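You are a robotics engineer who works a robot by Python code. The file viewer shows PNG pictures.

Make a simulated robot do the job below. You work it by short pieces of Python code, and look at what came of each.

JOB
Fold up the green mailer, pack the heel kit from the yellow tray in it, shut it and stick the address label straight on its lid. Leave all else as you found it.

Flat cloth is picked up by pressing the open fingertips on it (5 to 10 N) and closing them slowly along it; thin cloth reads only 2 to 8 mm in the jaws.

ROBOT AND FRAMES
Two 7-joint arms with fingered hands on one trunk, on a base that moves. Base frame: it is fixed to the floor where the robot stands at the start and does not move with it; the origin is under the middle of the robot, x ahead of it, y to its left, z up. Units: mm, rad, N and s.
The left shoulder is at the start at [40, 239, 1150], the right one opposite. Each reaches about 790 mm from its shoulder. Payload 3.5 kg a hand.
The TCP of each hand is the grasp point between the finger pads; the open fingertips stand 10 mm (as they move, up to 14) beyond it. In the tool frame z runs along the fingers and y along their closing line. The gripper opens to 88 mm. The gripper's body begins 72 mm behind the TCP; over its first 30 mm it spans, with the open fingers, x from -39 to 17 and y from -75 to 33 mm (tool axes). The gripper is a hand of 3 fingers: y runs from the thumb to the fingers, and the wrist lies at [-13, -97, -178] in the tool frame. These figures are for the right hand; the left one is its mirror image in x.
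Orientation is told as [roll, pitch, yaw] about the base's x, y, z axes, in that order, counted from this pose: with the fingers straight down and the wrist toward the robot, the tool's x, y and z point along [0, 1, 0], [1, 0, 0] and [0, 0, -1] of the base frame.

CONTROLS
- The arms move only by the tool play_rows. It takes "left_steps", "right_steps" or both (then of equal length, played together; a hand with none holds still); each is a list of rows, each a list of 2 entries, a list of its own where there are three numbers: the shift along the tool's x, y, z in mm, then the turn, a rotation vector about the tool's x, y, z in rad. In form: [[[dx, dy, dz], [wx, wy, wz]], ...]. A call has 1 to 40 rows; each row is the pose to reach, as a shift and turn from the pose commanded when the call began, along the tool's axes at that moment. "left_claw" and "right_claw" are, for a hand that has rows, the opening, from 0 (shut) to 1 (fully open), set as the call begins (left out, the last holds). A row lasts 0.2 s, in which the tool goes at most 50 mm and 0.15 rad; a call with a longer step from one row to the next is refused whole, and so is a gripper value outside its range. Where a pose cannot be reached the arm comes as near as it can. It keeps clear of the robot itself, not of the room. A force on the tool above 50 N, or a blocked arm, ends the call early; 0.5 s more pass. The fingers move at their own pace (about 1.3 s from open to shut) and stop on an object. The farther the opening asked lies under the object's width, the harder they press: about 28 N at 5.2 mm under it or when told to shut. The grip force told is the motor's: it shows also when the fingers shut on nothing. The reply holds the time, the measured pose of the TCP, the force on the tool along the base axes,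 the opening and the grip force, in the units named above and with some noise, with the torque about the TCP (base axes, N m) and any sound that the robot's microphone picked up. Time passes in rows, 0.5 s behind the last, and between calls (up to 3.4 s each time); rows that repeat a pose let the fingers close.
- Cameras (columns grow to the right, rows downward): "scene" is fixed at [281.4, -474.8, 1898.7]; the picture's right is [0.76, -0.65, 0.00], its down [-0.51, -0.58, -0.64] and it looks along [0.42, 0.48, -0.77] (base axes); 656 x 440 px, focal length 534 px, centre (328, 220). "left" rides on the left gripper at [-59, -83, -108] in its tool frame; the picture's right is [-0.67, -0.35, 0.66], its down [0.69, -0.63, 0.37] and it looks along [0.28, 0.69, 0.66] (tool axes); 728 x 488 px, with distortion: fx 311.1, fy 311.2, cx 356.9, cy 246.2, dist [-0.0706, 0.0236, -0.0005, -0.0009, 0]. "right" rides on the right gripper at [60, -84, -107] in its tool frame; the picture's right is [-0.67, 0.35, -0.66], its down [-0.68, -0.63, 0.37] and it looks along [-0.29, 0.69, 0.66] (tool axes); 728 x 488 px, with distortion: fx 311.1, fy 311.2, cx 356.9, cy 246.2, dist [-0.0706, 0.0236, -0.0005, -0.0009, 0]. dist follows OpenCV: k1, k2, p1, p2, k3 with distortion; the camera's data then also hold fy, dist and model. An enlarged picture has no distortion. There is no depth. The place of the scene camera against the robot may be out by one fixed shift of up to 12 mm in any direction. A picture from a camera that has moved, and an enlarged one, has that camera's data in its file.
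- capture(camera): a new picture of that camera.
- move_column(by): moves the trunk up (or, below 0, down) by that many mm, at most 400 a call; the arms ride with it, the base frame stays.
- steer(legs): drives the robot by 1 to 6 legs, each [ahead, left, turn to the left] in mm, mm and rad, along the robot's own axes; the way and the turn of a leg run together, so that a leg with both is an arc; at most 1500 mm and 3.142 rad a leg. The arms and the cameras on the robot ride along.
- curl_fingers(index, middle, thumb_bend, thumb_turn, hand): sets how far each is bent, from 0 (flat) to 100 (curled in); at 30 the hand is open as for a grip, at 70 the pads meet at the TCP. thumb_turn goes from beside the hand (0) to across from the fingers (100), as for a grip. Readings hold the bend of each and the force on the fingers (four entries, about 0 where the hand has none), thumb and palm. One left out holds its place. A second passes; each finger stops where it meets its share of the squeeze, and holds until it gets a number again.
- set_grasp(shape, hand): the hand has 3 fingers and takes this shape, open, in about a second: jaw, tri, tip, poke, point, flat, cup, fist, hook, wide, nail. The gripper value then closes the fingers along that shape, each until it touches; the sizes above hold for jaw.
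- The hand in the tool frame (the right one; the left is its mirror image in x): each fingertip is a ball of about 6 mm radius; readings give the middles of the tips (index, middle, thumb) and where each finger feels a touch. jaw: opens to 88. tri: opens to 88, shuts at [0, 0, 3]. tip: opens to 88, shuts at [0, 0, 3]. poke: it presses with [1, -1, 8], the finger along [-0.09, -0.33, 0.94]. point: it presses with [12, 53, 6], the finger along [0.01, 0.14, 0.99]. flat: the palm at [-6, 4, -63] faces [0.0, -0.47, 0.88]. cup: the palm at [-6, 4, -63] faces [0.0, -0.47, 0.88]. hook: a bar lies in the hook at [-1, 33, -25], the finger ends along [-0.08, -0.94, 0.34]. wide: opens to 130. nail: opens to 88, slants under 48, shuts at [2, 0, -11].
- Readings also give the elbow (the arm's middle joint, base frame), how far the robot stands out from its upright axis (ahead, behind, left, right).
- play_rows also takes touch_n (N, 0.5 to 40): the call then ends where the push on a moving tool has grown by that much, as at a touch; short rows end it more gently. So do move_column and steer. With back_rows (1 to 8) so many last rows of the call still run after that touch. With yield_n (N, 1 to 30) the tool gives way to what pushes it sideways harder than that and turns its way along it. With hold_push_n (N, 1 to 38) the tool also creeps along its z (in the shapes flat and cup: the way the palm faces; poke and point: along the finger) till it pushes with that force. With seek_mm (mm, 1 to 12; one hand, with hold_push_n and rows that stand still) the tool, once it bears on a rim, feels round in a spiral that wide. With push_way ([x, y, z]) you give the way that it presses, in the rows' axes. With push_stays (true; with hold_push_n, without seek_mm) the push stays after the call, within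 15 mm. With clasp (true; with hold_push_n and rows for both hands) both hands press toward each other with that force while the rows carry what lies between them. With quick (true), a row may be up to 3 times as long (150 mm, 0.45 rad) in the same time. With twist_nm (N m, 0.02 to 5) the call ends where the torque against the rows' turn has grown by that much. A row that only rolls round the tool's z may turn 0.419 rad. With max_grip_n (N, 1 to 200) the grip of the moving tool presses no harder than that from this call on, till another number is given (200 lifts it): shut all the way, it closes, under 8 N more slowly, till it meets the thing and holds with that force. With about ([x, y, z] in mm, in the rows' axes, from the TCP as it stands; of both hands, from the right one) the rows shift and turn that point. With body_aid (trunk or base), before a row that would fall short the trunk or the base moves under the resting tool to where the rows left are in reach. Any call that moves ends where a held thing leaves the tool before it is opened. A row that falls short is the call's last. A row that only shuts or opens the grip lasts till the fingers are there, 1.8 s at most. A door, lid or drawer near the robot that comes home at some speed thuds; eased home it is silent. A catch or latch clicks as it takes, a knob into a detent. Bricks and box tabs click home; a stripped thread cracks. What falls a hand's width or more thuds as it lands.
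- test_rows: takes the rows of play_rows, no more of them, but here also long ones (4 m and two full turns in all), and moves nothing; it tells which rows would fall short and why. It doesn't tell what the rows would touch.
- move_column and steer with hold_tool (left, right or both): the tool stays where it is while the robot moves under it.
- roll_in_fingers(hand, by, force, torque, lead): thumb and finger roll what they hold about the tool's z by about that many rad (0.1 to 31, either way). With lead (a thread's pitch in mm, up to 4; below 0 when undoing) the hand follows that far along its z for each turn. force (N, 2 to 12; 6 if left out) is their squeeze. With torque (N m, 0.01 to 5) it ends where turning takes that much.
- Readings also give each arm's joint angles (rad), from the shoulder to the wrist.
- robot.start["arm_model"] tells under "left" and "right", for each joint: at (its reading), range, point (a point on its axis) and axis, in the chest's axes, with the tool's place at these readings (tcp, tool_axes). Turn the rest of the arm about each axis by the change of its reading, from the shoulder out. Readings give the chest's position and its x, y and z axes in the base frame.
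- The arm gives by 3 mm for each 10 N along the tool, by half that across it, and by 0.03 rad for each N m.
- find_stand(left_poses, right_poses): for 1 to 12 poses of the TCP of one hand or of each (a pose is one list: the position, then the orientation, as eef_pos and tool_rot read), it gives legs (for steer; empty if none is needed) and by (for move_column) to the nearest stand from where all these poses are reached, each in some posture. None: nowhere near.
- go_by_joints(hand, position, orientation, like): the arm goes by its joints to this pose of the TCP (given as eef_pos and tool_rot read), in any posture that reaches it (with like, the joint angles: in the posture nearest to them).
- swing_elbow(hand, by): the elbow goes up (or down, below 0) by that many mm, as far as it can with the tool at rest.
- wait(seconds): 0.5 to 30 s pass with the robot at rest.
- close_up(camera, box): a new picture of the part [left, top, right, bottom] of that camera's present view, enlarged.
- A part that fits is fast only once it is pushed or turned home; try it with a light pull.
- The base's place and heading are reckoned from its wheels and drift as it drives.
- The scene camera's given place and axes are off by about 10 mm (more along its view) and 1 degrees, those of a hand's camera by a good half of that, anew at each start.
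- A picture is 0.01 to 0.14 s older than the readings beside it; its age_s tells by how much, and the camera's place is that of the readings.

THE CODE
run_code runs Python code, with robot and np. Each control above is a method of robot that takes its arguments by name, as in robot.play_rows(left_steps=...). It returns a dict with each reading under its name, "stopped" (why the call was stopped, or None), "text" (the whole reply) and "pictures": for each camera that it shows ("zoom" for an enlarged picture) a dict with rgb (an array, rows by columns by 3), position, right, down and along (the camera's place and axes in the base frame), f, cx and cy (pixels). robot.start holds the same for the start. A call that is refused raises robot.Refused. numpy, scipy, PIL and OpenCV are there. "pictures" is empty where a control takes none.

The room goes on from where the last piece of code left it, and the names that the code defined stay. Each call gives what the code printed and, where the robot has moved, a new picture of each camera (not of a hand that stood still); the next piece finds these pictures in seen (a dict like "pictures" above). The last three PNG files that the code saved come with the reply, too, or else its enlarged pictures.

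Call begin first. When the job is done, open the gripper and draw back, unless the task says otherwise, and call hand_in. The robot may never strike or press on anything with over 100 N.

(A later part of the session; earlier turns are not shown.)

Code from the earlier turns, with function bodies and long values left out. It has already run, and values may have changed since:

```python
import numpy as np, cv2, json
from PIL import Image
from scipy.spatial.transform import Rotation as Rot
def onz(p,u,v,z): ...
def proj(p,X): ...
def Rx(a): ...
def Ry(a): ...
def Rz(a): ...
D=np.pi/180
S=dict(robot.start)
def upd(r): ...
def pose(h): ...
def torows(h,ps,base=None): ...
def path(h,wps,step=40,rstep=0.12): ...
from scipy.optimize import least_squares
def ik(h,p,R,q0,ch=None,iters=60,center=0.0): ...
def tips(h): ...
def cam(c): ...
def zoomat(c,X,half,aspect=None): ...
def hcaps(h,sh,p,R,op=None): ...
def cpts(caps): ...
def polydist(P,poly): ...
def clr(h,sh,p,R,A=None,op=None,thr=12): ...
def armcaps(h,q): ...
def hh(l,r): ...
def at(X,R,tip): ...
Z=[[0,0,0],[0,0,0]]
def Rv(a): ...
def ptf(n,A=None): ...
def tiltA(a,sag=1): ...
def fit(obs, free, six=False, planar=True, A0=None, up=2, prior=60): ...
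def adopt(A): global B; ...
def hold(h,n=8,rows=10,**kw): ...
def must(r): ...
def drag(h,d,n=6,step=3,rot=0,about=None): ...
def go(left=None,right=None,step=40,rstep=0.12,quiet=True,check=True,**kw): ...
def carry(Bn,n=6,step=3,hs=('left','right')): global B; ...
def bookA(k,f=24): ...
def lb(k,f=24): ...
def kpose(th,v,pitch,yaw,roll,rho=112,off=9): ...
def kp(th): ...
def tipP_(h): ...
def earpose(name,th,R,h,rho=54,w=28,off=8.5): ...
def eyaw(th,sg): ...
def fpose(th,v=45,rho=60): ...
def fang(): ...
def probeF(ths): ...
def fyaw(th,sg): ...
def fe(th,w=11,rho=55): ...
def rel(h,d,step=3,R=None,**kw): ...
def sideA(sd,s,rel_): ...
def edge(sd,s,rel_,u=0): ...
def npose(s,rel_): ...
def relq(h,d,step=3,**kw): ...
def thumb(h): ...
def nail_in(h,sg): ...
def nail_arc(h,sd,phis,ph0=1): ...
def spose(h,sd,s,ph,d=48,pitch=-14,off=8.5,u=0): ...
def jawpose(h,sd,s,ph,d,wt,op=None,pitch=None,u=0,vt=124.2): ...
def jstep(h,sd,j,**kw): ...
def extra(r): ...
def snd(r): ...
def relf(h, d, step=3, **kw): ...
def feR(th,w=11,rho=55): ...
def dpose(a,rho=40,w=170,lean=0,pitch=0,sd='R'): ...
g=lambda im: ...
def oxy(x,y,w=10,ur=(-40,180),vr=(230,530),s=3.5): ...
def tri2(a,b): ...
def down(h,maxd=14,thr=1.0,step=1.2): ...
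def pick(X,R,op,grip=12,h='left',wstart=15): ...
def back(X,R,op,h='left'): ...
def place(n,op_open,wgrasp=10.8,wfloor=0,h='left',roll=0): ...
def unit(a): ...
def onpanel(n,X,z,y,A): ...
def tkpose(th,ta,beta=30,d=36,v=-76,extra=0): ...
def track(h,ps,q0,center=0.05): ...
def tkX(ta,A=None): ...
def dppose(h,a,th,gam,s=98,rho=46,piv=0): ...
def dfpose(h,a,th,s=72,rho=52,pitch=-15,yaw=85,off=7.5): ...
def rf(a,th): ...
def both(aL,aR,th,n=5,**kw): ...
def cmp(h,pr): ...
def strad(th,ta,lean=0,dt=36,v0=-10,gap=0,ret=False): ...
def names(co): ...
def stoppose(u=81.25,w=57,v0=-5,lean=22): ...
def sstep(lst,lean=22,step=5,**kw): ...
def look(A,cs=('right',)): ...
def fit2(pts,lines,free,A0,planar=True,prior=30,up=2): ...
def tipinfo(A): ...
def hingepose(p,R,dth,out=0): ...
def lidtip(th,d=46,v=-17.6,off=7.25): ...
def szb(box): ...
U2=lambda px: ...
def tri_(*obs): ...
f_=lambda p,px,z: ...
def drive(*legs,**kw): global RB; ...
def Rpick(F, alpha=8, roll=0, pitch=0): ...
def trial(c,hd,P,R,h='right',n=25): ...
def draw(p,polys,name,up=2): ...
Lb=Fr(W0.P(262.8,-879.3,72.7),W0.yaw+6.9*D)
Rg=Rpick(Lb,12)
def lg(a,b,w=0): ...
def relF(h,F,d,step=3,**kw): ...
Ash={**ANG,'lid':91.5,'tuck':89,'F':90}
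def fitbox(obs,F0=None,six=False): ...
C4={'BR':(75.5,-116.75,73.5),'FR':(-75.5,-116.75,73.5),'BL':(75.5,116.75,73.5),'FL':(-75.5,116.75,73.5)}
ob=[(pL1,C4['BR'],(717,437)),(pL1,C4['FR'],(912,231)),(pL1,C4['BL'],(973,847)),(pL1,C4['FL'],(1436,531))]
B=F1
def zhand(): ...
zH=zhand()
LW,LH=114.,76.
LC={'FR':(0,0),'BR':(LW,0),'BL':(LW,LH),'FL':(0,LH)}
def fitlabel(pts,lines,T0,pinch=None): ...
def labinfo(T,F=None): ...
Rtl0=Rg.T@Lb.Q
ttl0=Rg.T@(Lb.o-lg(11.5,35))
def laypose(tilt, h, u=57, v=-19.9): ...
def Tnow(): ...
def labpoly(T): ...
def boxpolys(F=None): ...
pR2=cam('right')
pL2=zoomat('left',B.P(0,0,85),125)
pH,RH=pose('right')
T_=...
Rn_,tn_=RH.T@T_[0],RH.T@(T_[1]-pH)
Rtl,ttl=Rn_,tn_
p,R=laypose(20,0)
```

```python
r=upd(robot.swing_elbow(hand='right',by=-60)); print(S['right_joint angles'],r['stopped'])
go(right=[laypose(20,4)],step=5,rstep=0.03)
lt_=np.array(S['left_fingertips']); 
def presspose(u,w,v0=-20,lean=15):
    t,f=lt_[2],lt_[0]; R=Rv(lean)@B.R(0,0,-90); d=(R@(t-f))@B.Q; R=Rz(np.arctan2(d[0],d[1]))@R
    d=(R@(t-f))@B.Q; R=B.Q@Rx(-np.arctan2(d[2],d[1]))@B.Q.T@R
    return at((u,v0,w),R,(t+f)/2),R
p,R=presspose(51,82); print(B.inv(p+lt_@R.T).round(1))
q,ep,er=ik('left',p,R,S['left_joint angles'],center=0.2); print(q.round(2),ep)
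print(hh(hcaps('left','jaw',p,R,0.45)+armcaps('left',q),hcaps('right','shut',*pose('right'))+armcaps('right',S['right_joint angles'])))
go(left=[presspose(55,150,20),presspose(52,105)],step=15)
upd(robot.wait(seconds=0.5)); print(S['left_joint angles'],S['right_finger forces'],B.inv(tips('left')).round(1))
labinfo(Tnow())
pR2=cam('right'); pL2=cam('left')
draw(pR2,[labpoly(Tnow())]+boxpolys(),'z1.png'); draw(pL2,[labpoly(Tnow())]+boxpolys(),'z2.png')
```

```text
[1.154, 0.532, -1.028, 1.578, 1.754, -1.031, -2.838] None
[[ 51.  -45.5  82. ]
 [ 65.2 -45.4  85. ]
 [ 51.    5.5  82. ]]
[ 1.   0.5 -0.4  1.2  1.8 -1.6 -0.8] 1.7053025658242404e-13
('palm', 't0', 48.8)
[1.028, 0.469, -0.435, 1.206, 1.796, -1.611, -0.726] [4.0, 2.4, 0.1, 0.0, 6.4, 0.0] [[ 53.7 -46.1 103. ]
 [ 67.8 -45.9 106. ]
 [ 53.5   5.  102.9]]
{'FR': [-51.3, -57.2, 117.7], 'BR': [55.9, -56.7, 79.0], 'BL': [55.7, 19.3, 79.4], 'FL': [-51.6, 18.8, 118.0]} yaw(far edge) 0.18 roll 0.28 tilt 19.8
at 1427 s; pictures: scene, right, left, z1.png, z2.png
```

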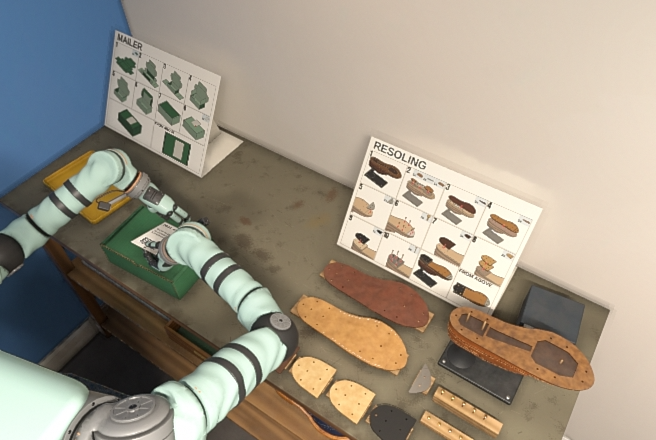

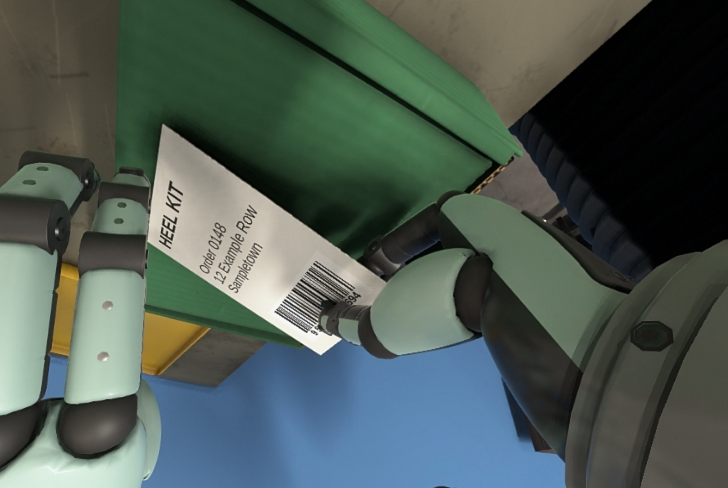

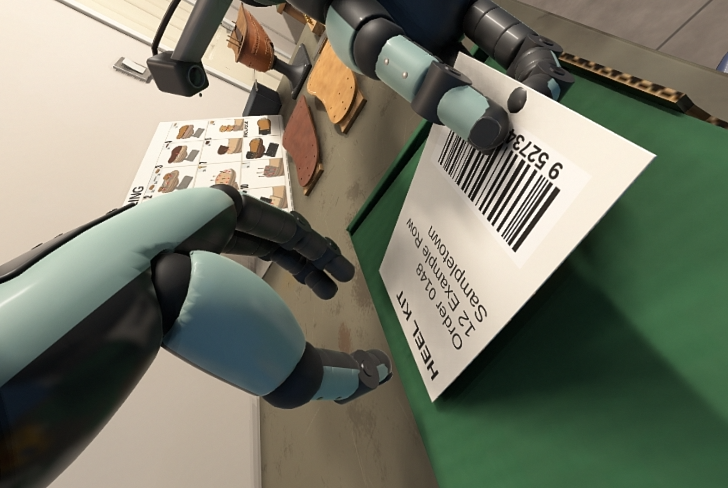

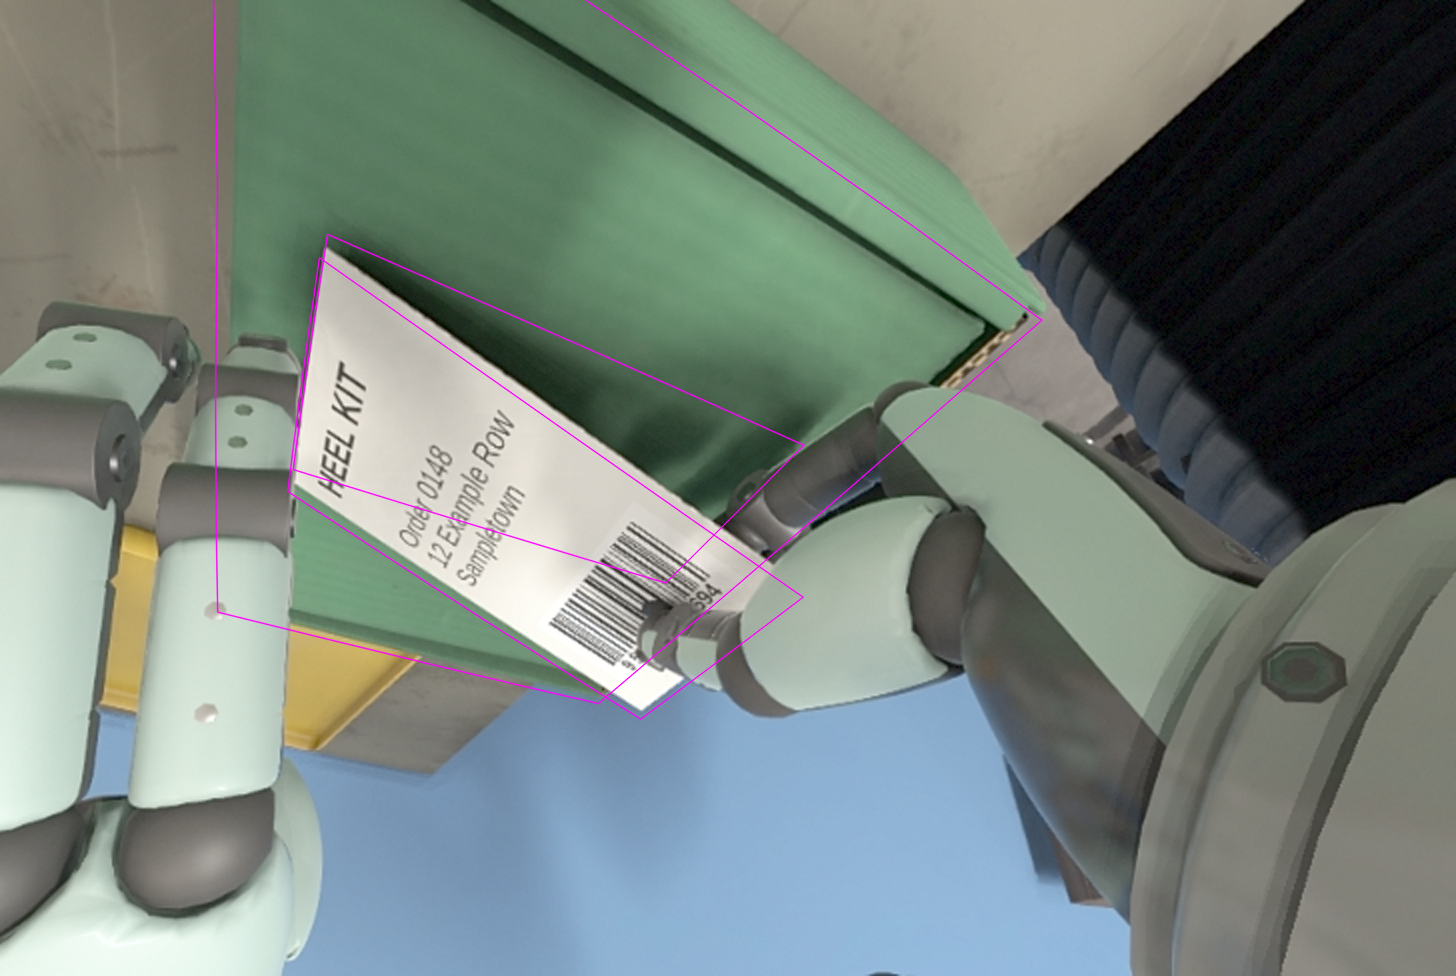

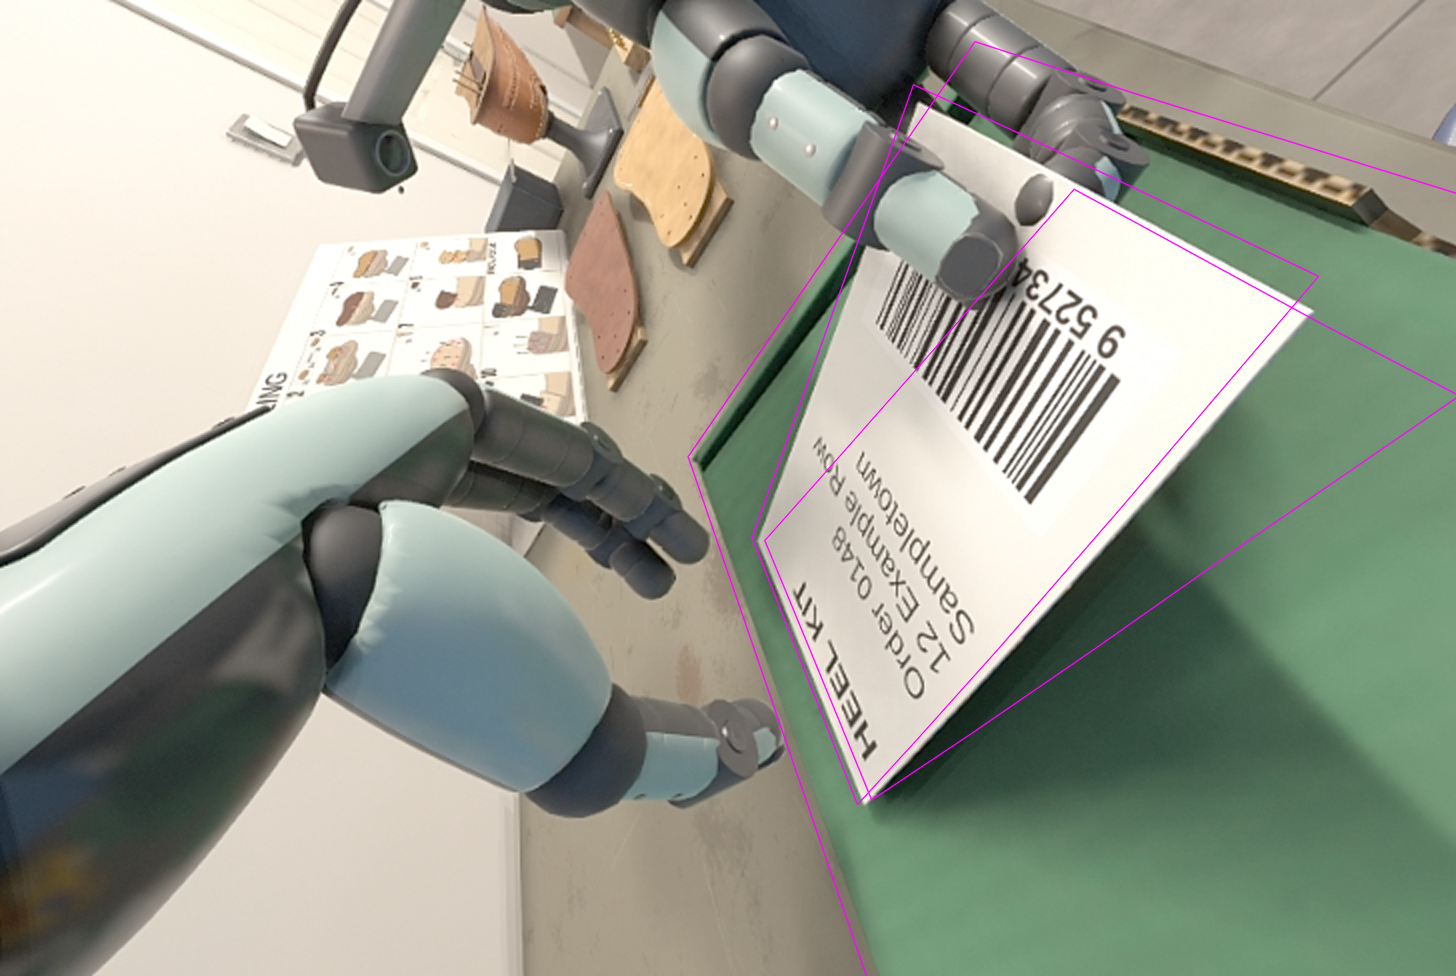

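```python
def brcorner():
    p=robot.close_up(camera='right',box=[140,105,200,145])['pictures']['zoom']; im=p['rgb'].astype(float); m=(im[...,0]>120)&(im[...,0]>im[...,1]*0.95)&(im[...,2]>100)
    m[:,:150]=False
    ys,xs=np.nonzero(m); i=np.argmin(ys); return xs[ys<=ys[i]+1].mean().round(1),ys[i],im
x0,y0,im=brcorner(); print(x0,y0)
for k in range(4):
    relF('right',B,(0,0,-2),step=1); upd(robot.wait(seconds=0.5)); x,y,im=brcorner(); C=labinfo(Tnow()); print(x,y,S['right_finger forces'])
    if abs(y-y0)>12 or abs(x-x0)>12: break
Image.fromarray(im.astype(np.uint8)).save('z1.png')
pL2=zoomat('left',B.P(45,-15,76),50); draw(pL2,boxpolys(),'z2.png')
```

```text
285.7 227
None  [ 0.9 -0.5 -0.3] [4.2, 2.3, 0.0, 0.1, 6.4, 0.1] 0.2 [-39.7 -23.  109.9]
{'FR': [-50.0, -55.8, 115.4], 'BR': [57.2, -55.3, 76.7], 'BL': [57.0, 20.7, 77.1], 'FL': [-50.2, 20.2, 115.7]} yaw(far edge) 0.18 roll 0.28 tilt 19.8
281.8 229 [4.1, 2.3, 0.0, 0.1, 6.4, 0.0]
None  [ 0.2 -0.8  0.2] [4.4, 2.0, 0.0, 0.0, 6.5, 0.1] 0.2 [-41.2 -23.3 106.8]
{'FR': [-51.4, -56.0, 112.5], 'BR': [55.8, -55.5, 73.8], 'BL': [55.6, 20.5, 74.2], 'FL': [-51.7, 20.0, 112.8]} yaw(far edge) 0.18 roll 0.28 tilt 19.8
255.4 234 [4.4, 2.1, 0.1, 0.0, 6.4, 0.0]
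at 1429 s; pictures: scene, right, z1.png, z2.png
```

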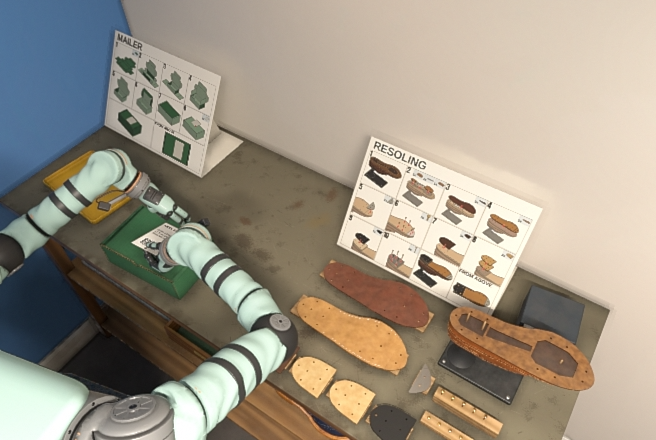

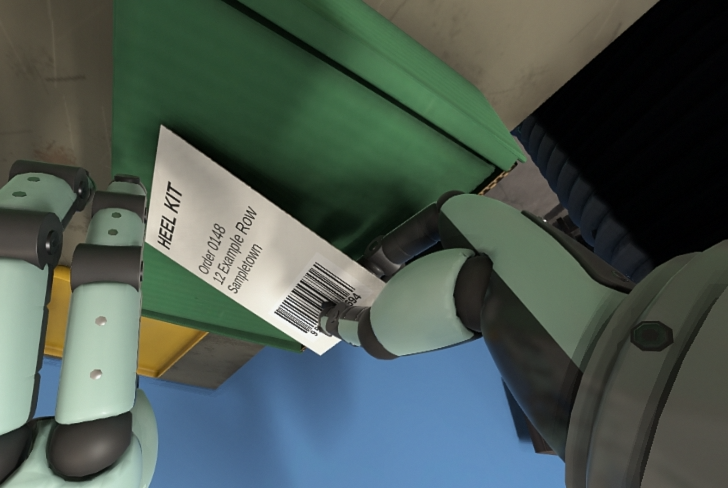

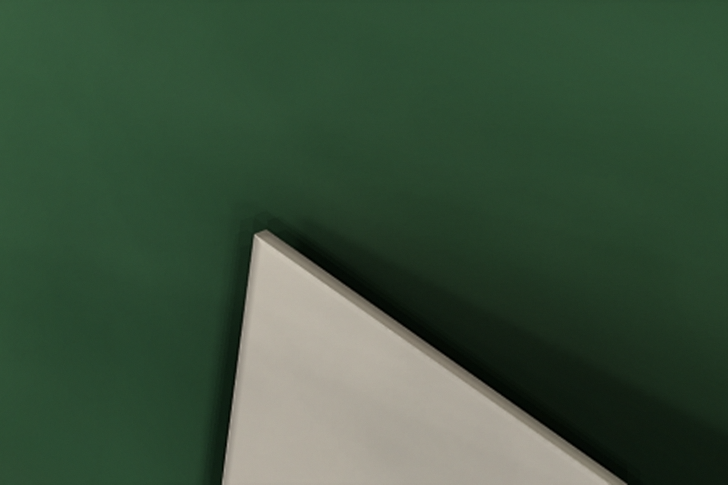

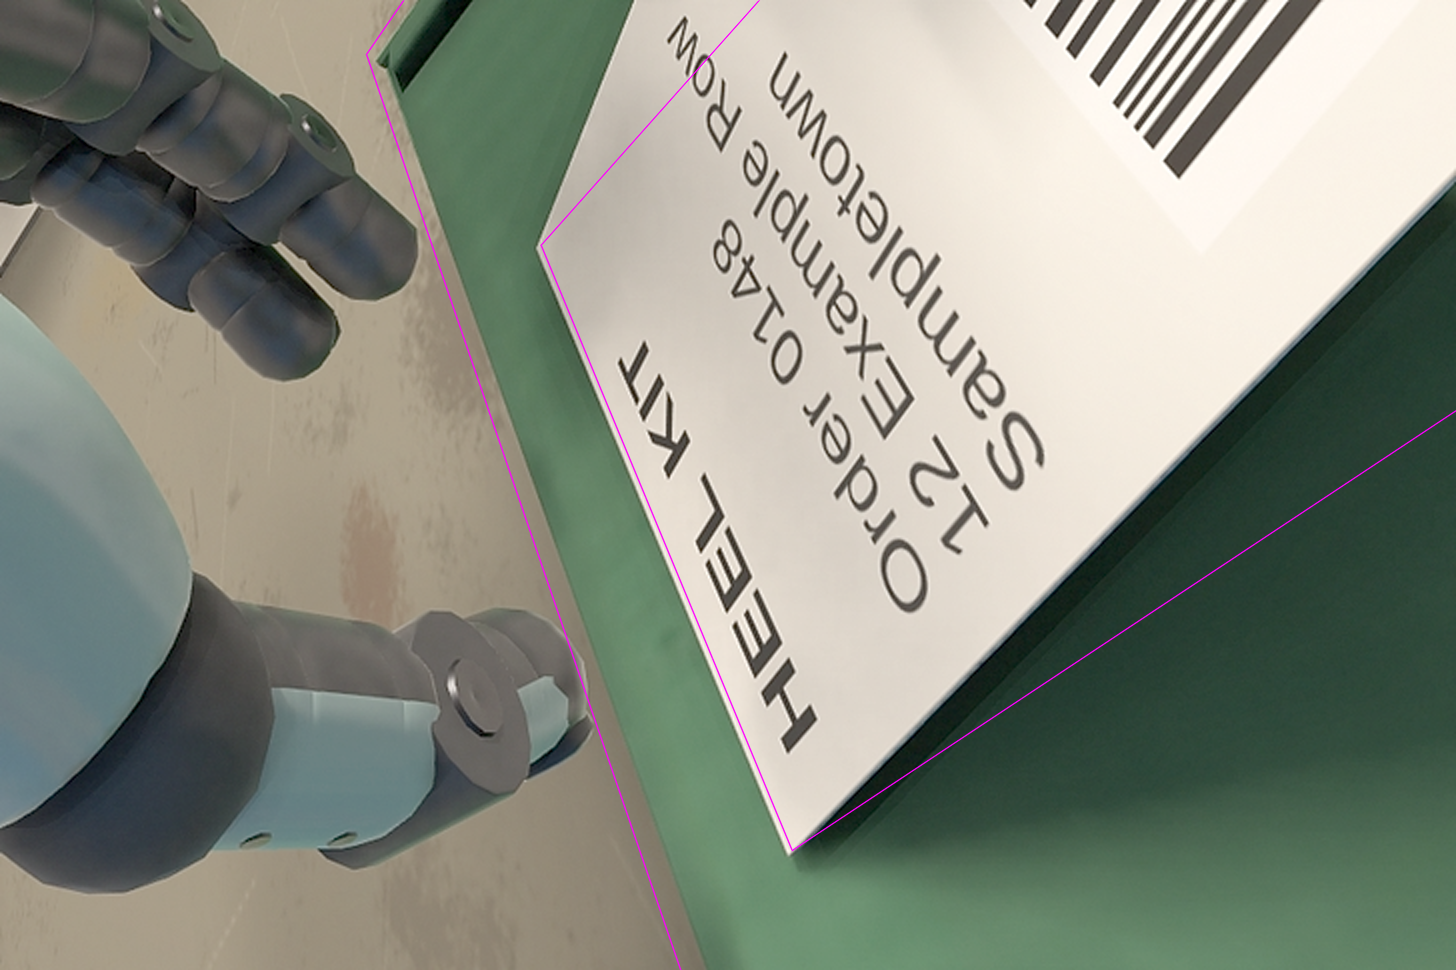

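```python
fB=lambda p,px,w=73:B.inv(onz(p,*U2(px),B.o[2]+w)).round(1)[:2]
print('L: label BR',fB(pL2,(536,248)),'BL',fB(pL2,(789,856)),'box corner',fB(pL2,(377,64)),'lid corner',fB(pL2,(403,93)),'back edge',fB(pL2,(520,450)),fB(pL2,(705,965)))
pR2=cam('right'); im=cv2.resize(g(pR2['rgb']),None,fx=2,fy=2,interpolation=cv2.INTER_CUBIC)
print('R: label BR',fB(pR2,(321,249)),'BL',fB(pR2,(289,482)),'back edge',fB(pR2,(226,10)),fB(pR2,(224,300)),'FR corner',fB(pR2,(1052,320)))
draw(pR2,boxpolys(),'z1.png')
```

```text
L: label BR [ 58.  -58.2] BL [57.6 18.4] box corner [  74.4 -113.2] lid corner [  71.1 -102.6] back edge [ 73.  -37.3] [72.6 22.2]
R: label BR [ 57.1 -55.9] BL [56.8 20.3] back edge [ 73.8 -88.9] [ 73.2 -33.9] FR corner [ -74.9 -118.2]
at 1429 s; pictures: z1.png
```

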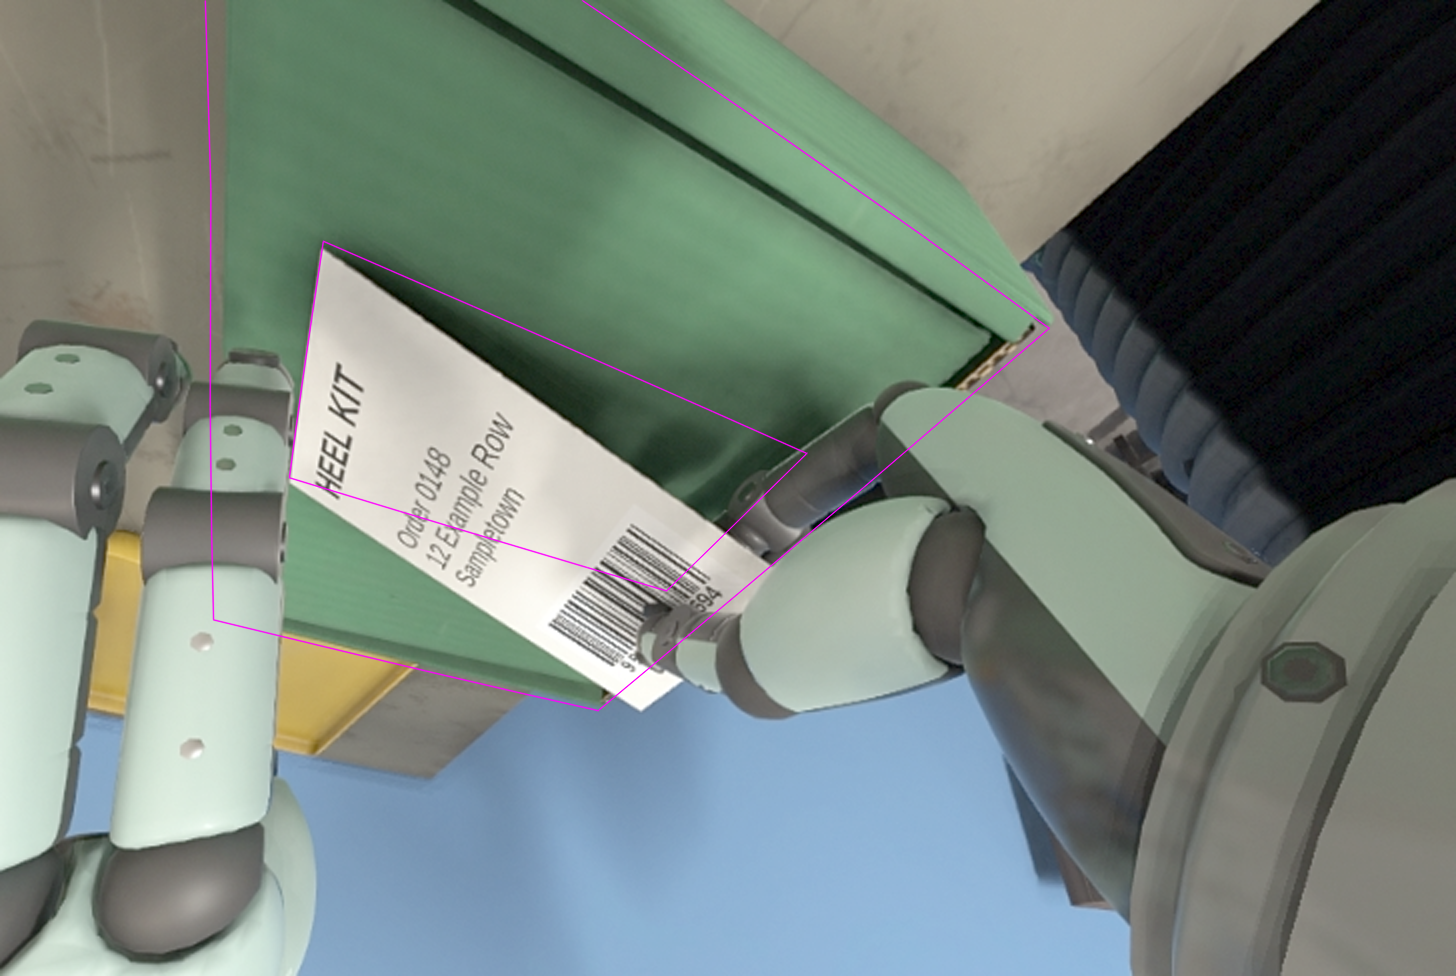

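```python
go(left=[presspose(51,88)],step=4)
print(B.inv(tips('left')).round(1).tolist(),S['left_finger forces'])
for k in range(8):
    p,R=pose('left'); d_=B.Q@np.array([0,0,-1.5])
    r=upd(robot.play_rows(left_steps=[[(R.T@d_).tolist(),[0,0,0]]]*2)); ff=S['left_finger forces']
    print(B.inv(tips('left')).round(1).tolist(),ff,S['right_finger forces'],snd(r))
    if ff[0]+ff[4]+ff[1]>1.2: break
pL2=zoomat('left',B.P(45,-15,76),50); draw(pL2,boxpolys(),'z2.png')
```

```text
[[51.0, -45.6, 88.8], [65.2, -45.4, 91.8], [50.8, 5.5, 88.7]] [0.0, 0.0, 0.0, 0.0, 0.1, 0.0]
[[50.9, -45.6, 86.2], [65.0, -45.5, 89.2], [50.7, 5.4, 86.1]] [0.0, 0.0, 0.0, 0.1, 0.0, 0.0] [4.3, 2.1, 0.0, 0.0, 6.5, 0.0] 
[[49.6, -45.0, 84.9], [63.8, -44.9, 87.9], [49.8, 6.1, 84.8]] [0.0, 0.1, 0.0, 0.0, 0.1, 0.0] [4.4, 2.0, 0.0, 0.0, 6.4, 0.0] 
[[49.6, -44.9, 83.7], [63.8, -44.8, 86.7], [49.9, 6.2, 83.6]] [0.0, 0.0, 0.0, 0.0, 0.0, 0.0] [4.4, 1.9, 0.0, 0.0, 6.4, 0.1] 
[[50.7, -44.7, 83.1], [64.9, -44.7, 86.1], [51.0, 6.0, 83.3]] [0.0, 0.0, 0.1, 0.1, 1.0, 0.0] [4.7, 1.9, 0.1, 0.1, 6.4, 0.0] 
[[50.6, -45.3, 82.8], [64.8, -45.3, 85.7], [52.2, 4.9, 83.0]] [0.0, 0.0, 0.1, 0.0, 3.1, 0.1] [4.7, 2.1, 0.1, 0.0, 6.4, 0.0]
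at 1433 s; pictures: scene, left, z2.png
```

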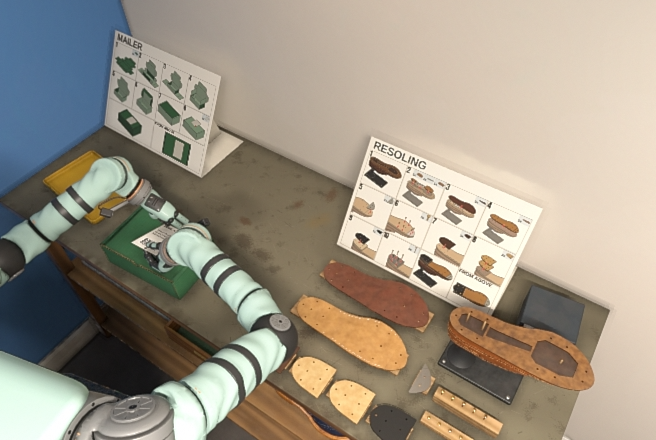

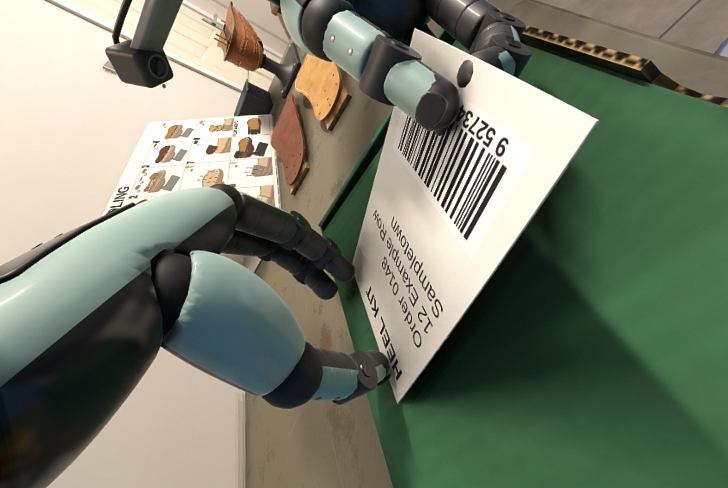

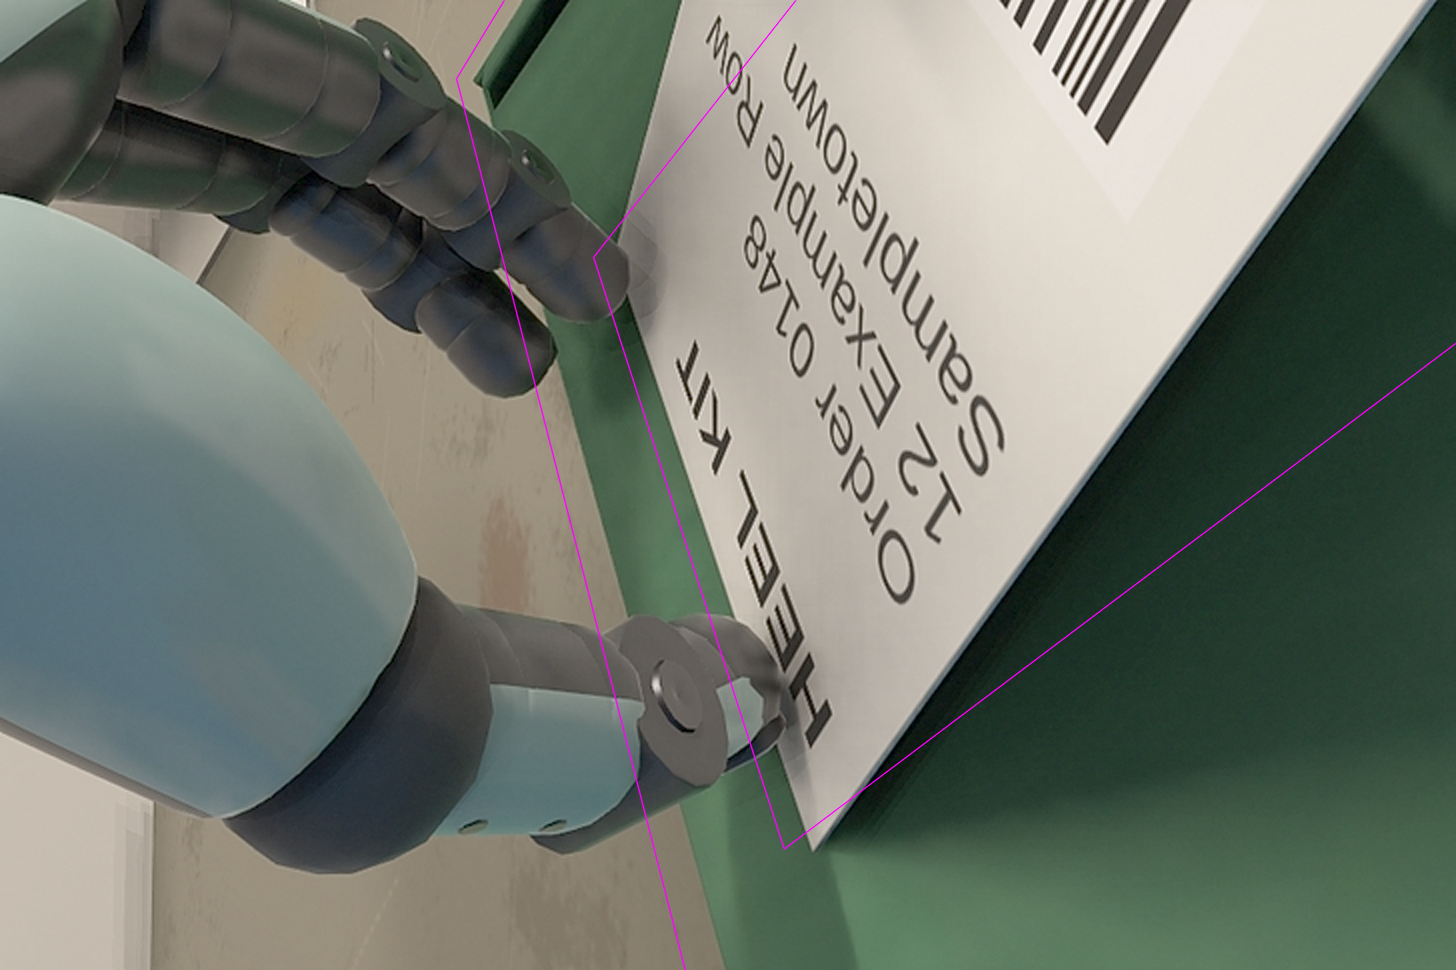

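```python
print('L: label BL',fB(pL2,(814,851)),'far edge',fB(pL2,(637,325)),'box corner',fB(pL2,(474,83)),'back edge',fB(pL2,(575,420)),fB(pL2,(722,965)))
p,R=pose('left'); c_=(tips('left')[0]+tips('left')[2])/2; Q_=B.Q@Rx(2.0*D)@B.Q.T
def rows_(h,lst):
    p,R=pose(h); return [[(R.T@(q-p)).tolist(),Rot.from_matrix(R.T@Q).as_rotvec().tolist()] for q,Q in lst]
up_=B.Q@np.array([0,0,4.]); fw_=B.Q@np.array([-4,0,0.])
pn_=c_+Q_@(p-c_)
r=upd(robot.play_rows(left_steps=rows_('left',[(p+up_/2,R),(p+up_,R),(pn_+up_*1.3+fw_/2,Q_@R),(pn_+up_*1.3+fw_,Q_@R),(pn_+up_*1.3+fw_,Q_@R)])))
print(r['stopped'],B.inv(tips('left')).round(1).tolist(),S['left_finger forces'])
p,R=pose('left')
r=upd(robot.play_rows(left_steps=[Z]*12,hold_push_n=2.5,push_stays=True,push_way=(R.T@[0,0,-1.]).tolist()))
print(r['stopped'],snd(r),B.inv(tips('left')).round(1).tolist(),S['left_finger forces'],S['left_force'],S['right_finger forces'])
pL2=zoomat('left',B.P(45,-15,76),50); draw(pL2,boxpolys(),'z2.png')
```

```text
L: label BL [53.3 19.9] far edge [ 53.3 -42.9] box corner [  71.8 -111.4] back edge [ 69.8 -40.8] [70.4 23.1]
None [[46.2, -45.1, 85.7], [60.4, -45.2, 88.8], [46.8, 5.5, 86.6]] [0.0, 0.0, 0.0, 0.0, 0.1, 0.0]
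None  [[46.2, -47.7, 83.8], [60.6, -46.1, 85.9], [47.0, 4.6, 83.8]] [1.9, 0.0, 0.0, 0.0, 0.2, 0.0] [1.1, 0.1, 2.5] [4.1, 2.7, 0.0, 0.0, 6.2, 0.0]
at 1436 s; pictures: scene, left, z2.png
```

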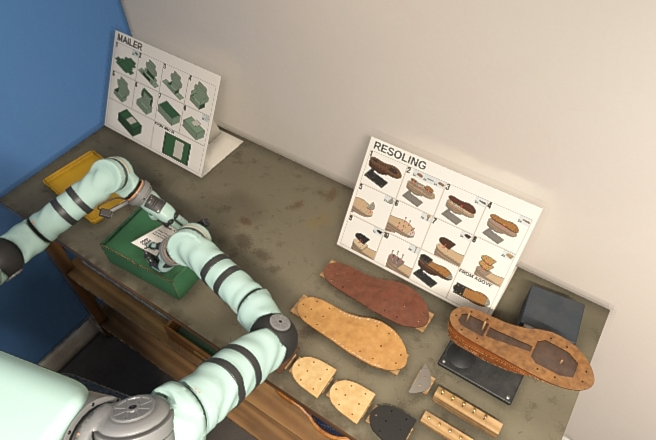

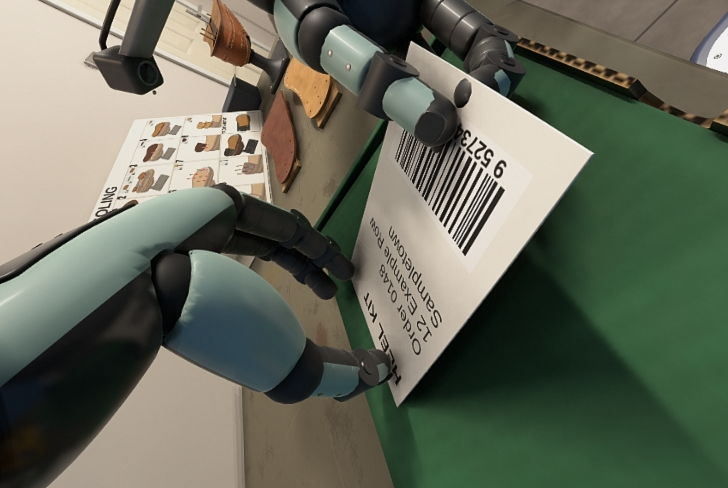

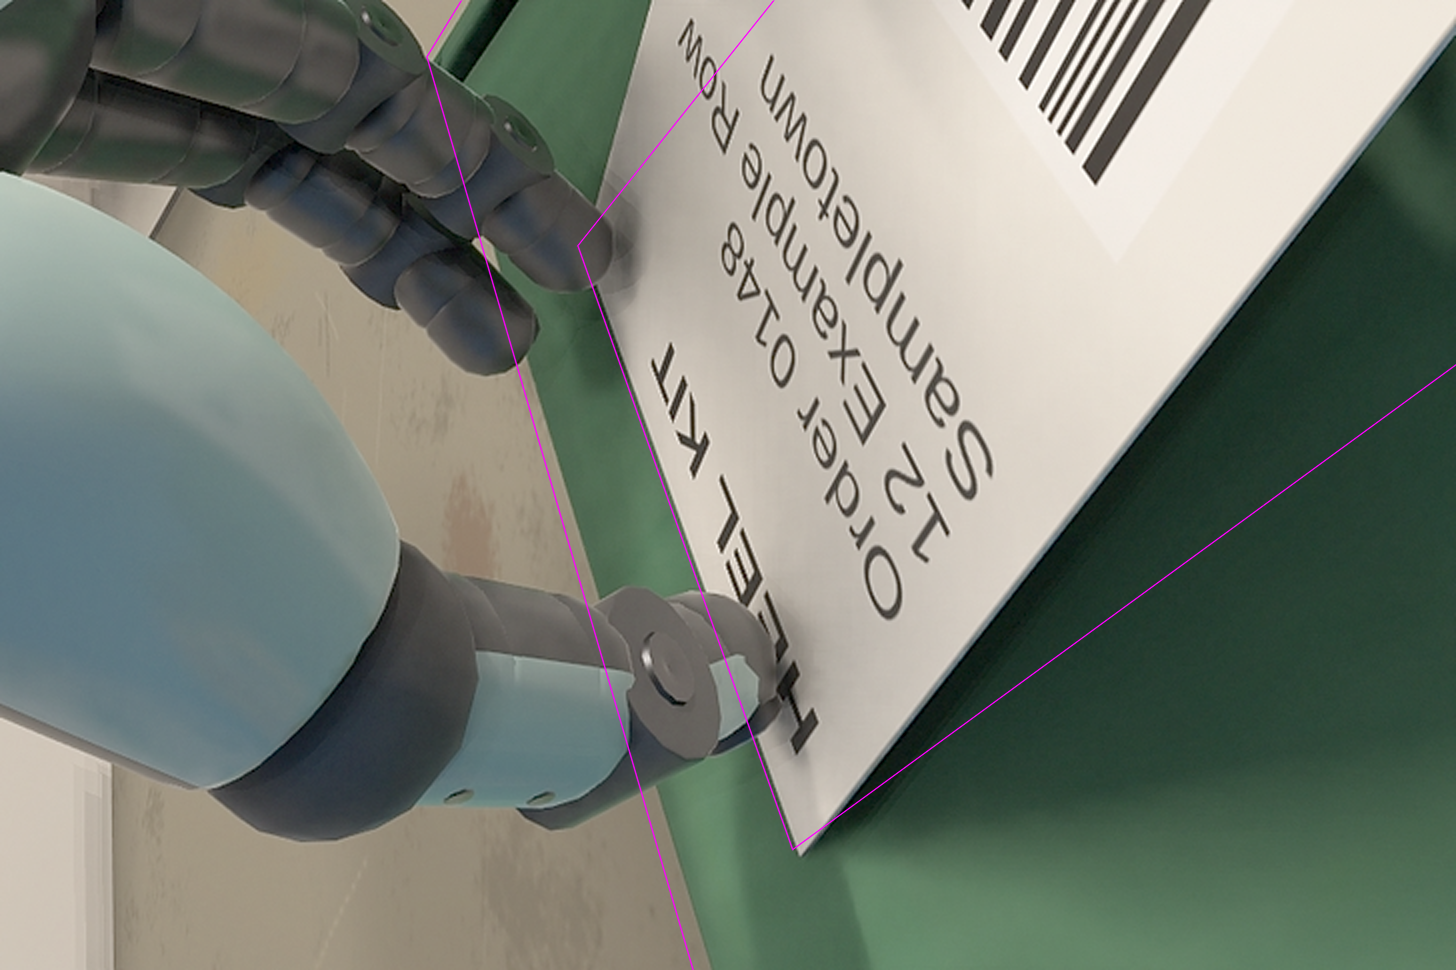

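```python
def support(p,R,op):
    P,r,n=cpts(hcaps('right','jaw',p,R,op)); Q=B.inv(P); fing=np.array([k[0] in 'imp' for k in n]); thb=np.array([k[0]=='t' for k in n])
    poly=np.array([[0,0,0],[LW,0,0],[LW,LH,0],[0,LH,0.]])
    def dist(t):
        RL=Ry(t*D); o=np.array([57,-20,73.3])-RL@np.array([LW,LH/2,0]); return polydist((Q-o)@RL,poly)-r
    for t in np.arange(22,-1.6,-0.25):
        d=dist(t)
        if d[fing].min()<0: break
    return t,n[np.flatnonzero(fing)[d[fing].argmin()]],round(float(d[thb].min()),1)
pq_,Rq_=pose('right'); print(B.inv(pq_),Rq_[:,2]@B.Q,Rq_[:,0]@B.Q)
op_=0.17
WR=[(pq_,Rq_),(B.P(-46,-42,108),Rv(-15)@Rpick(B,18,0,12)),(B.P(-52,-52,104),Rv(-10)@Rpick(B,22,0,24)),(B.P(-58,-58,101),Rv(-8)@Rpick(B,25,0,32)),(B.P(-66,-70,102),Rv(-8)@Rpick(B,25,0,32)),(B.P(-75,-90,112),Rv(-8)@Rpick(B,25,0,32))]
pth_=path('right',WR[1:],4,0.05); print(len(pth_),robot.test_rows(right_steps=torows('right',pth_))['text'].split('\n')[0])
lc_=hcaps('left','jaw',*pose('left'),0.45)
for p,R in [(pq_,Rq_)]+pth_: print(B.inv(p).round(),support(p,R,op_),clr('right','jaw',p,R,Ash,op=op_,thr=6),hh(lc_,hcaps('right','jaw',p,R,op_)))
```

```text
[-41.5 -23.1 107. ] [ 0.2  1.  -0.2] [ 0.9 -0.2 -0.3]
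24 every row is in reach
[-41. -23. 107.] (np.float64(16.25), 'i2', 12.7) {} ('palm', 't0', 43.8)
[-42. -27. 107.] (np.float64(16.25), 'i2', 12.6) {} ('palm', 't0', 45.7)
[-43. -31. 107.] (np.float64(16.25), 'i2', 12.4) {} ('palm', 't0', 47.8)
[-44. -34. 108.] (np.float64(16.25), 'i2', 12.3) {} ('palm', 't0', 49.9)
[-45. -38. 108.] (np.float64(16.25), 'i2', 12.1) {} ('palm', 't0', 52.2)
[-46. -42. 108.] (np.float64(16.25), 'i2', 12.0) {} ('palm', 't0', 54.5)
[-47. -44. 107.] (np.float64(15.75), 'i2', 11.6) {} ('palm', 't0', 56.1)
[-48. -46. 106.] (np.float64(15.25), 'i2', 11.2) {} ('palm', 't0', 57.6)
[-50. -48. 106.] (np.float64(14.75), 'i2', 10.8) {} ('palm', 't0', 59.1)
[-51. -50. 105.] (np.float64(14.25), 'i2', 10.5) {} ('palm', 't0', 60.6)
[-52. -52. 104.] (np.float64(13.75), 'i2', 10.1) {} ('palm', 't0', 62.0)
[-54. -54. 103.] (np.float64(13.0), 'i2', 9.8) {} ('palm', 't0', 64.0)
[-56. -56. 102.] (np.float64(12.0), 'i2', 10.0) {} ('palm', 't0', 65.9)
[-58. -58. 101.] (np.float64(10.25), 'i2', 11.7) {} ('palm', 't0', 67.7)
[-60. -61. 101.] (np.float64(-1.5), 'i2', 34.9) {} ('palm', 't0', 70.6)
[-62. -64. 102.] (np.float64(-1.5), 'i2', 35.2) {} ('palm', 't0', 73.5)
[-64. -67. 102.] (np.float64(-1.5), 'i2', 35.5) {} ('palm', 't0', 76.4)
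[-66. -70. 102.] (np.float64(-1.5), 'i2', 36.0) {} ('palm', 't0', 79.4)
[-67. -73. 103.] (np.float64(-1.5), 'i2', 37.8) {} ('palm', 't2', 80.8)
[-69. -76. 105.] (np.float64(-1.5), 'i2', 39.8) {} ('palm', 't2', 82.0)
[-70. -79. 106.] (np.float64(-1.5), 'i2', 42.0) {} ('palm', 't2', 83.3)
[-71. -81. 108.] (np.float64(-1.5), 'i2', 44.3) {} ('palm', 't2', 84.6)
[-72. -84. 109.] (np.float64(-1.5), 'i2', 46.7) {} ('palm', 't2', 86.1)
[-74. -87. 111.] (np.float64(-1.5), 'i2', 49.2) {} ('palm', 't2', 87.7)
[-75. -90. 112.] (np.float64(-1.5), 'i2', 51.9) {} ('palm', 't2', 89.4)
at 1436 s; pictures: scene
```

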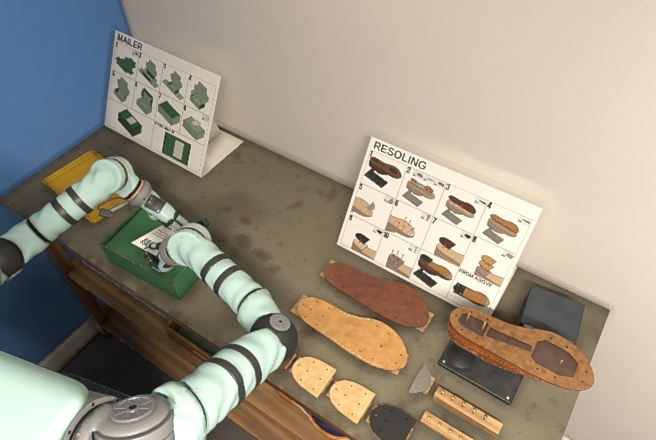

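```python
Rx_=Rv(-10)@Rpick(B,12,0,22)
WR=[(B.P(-45,-24,104),Rv(-15)@Rpick(B,12,0,14)),(B.P(-50,-24,100.5),Rx_),(B.P(-76,-26,101),Rx_),(B.P(-90,-32,110),Rx_)]
pth_=path('right',WR,3,0.04); print(len(pth_),robot.test_rows(right_steps=torows('right',pth_))['text'].split('\n')[0])
for p,R in pth_: print(B.inv(p).round(),support(p,R,op_),clr('right','jaw',p,R,Ash,op=op_,thr=7))
p,R=pose('left')
r=upd(robot.play_rows(left_steps=[Z]*10,hold_push_n=4,push_stays=True,push_way=(R.T@[0,0,-1.]).tolist()))
print(r['stopped'],snd(r),B.inv(tips('left')).round(1).tolist(),S['left_finger forces'],S['left_force'],S['right_finger forces'])
```

```text
23 every row is in reach
[-42. -23. 106.] (np.float64(15.75), 'i2', 12.5) {}
[-43. -24. 106.] (np.float64(15.25), 'i2', 12.3) {}
[-44. -24. 105.] (np.float64(14.75), 'i2', 12.1) {}
[-45. -24. 104.] (np.float64(14.25), 'i2', 11.9) {}
[-46. -24. 103.] (np.float64(13.75), 'i2', 11.5) {}
[-48. -24. 102.] (np.float64(13.25), 'i2', 11.0) {'F': ('m0', 6.7)}
[-49. -24. 101.] (np.float64(12.5), 'i2', 11.1) {'F': ('m0', 6.2)}
[-50. -24. 100.] (np.float64(12.5), 'i0', 9.7) {'F': ('m0', 5.7), 'lid': ('m1', 6.4)}
[-53. -24. 101.] (np.float64(12.25), 'i0', 9.6) {'F': ('m0', 4.6), 'lid': ('m1', 6.5)}
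[-56. -24. 101.] (np.float64(11.5), 'i2', 10.6) {'F': ('m0', 4.1), 'lid': ('m1', 6.7)}
[-59. -25. 101.] (np.float64(11.25), 'i2', 10.9) {'F': ('m1', 3.7)}
[-62. -25. 101.] (np.float64(10.75), 'i2', 12.1) {'F': ('m1', 3.7)}
[-64. -25. 101.] (np.float64(9.25), 'i2', 15.5) {'F': ('m1', 4.3)}
[-67. -25. 101.] (np.float64(-1.5), 'i1', 36.8) {'F': ('m1', 5.6)}
[-70. -26. 101.] (np.float64(-1.5), 'i1', 37.4) {'F': ('i1', 6.2)}
[-73. -26. 101.] (np.float64(-1.5), 'i2', 38.2) {'F': ('i1', 5.7)}
[-76. -26. 101.] (np.float64(-1.5), 'i2', 39.1) {'F': ('i1', 5.7)}
[-78. -27. 102.] (np.float64(-1.5), 'i2', 41.3) {}
[-81. -28. 104.] (np.float64(-1.5), 'i2', 43.6) {}
[-83. -29. 106.] (np.float64(-1.5), 'i2', 45.9) {}
[-85. -30. 107.] (np.float64(-1.5), 'i2', 48.3) {}
[-88. -31. 108.] (np.float64(-1.5), 'i2', 50.7) {}
[-90. -32. 110.] (np.float64(-1.5), 'i2', 53.1) {}
None  [[45.9, -47.9, 83.4], [60.3, -46.3, 85.5], [46.2, 5.0, 84.2]] [3.4, 0.1, 0.0, 0.0, 0.1, 0.0] [-0.1, 0.1, 4.0] [4.2, 2.8, 0.1, 0.1, 6.6, 0.1]
at 1439 s; pictures: scene
```

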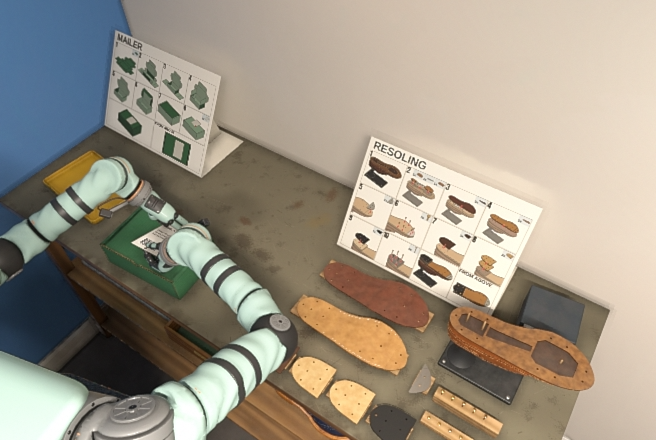

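```python
def lroll(a,n=4):
    p,R=pose('left'); c_=tips('left')[0]; Q_=B.Q@Rx(a*D)@B.Q.T
    rw=rows_('left',[(c_+Q_@(p-c_),Q_@R)]); half=[[x/2 for x in rw[0][0]],[x/2 for x in rw[0][1]]]
    r=upd(robot.play_rows(left_steps=[half]+rw*7,hold_push_n=n,push_stays=True,push_way=(R.T@[0,0,-1.]).tolist()))
    print(r['stopped'],snd(r),B.inv(tips('left')).round(1).tolist(),S['left_finger forces'],S['left_force'])
for k in range(3):
    lroll(-0.9); ff=S['left_finger forces']
    if ff[4]>1.0: break
pL2=zoomat('left',B.P(45,-15,76),50); draw(pL2,boxpolys(),'z2.png')
```

```text
None  [[46.3, -47.7, 82.5], [60.4, -45.8, 86.4], [47.1, 4.4, 84.4]] [4.4, 0.0, 0.1, 0.0, 0.8, 0.0] [1.4, 0.7, 4.4]
None  [[47.6, -48.3, 83.8], [61.3, -46.5, 85.9], [48.0, 5.3, 83.1]] [0.1, 0.0, 0.1, 0.0, 3.5, 0.0] [2.1, 0.1, 2.9]
at 1442 s; pictures: scene, z2.png
```

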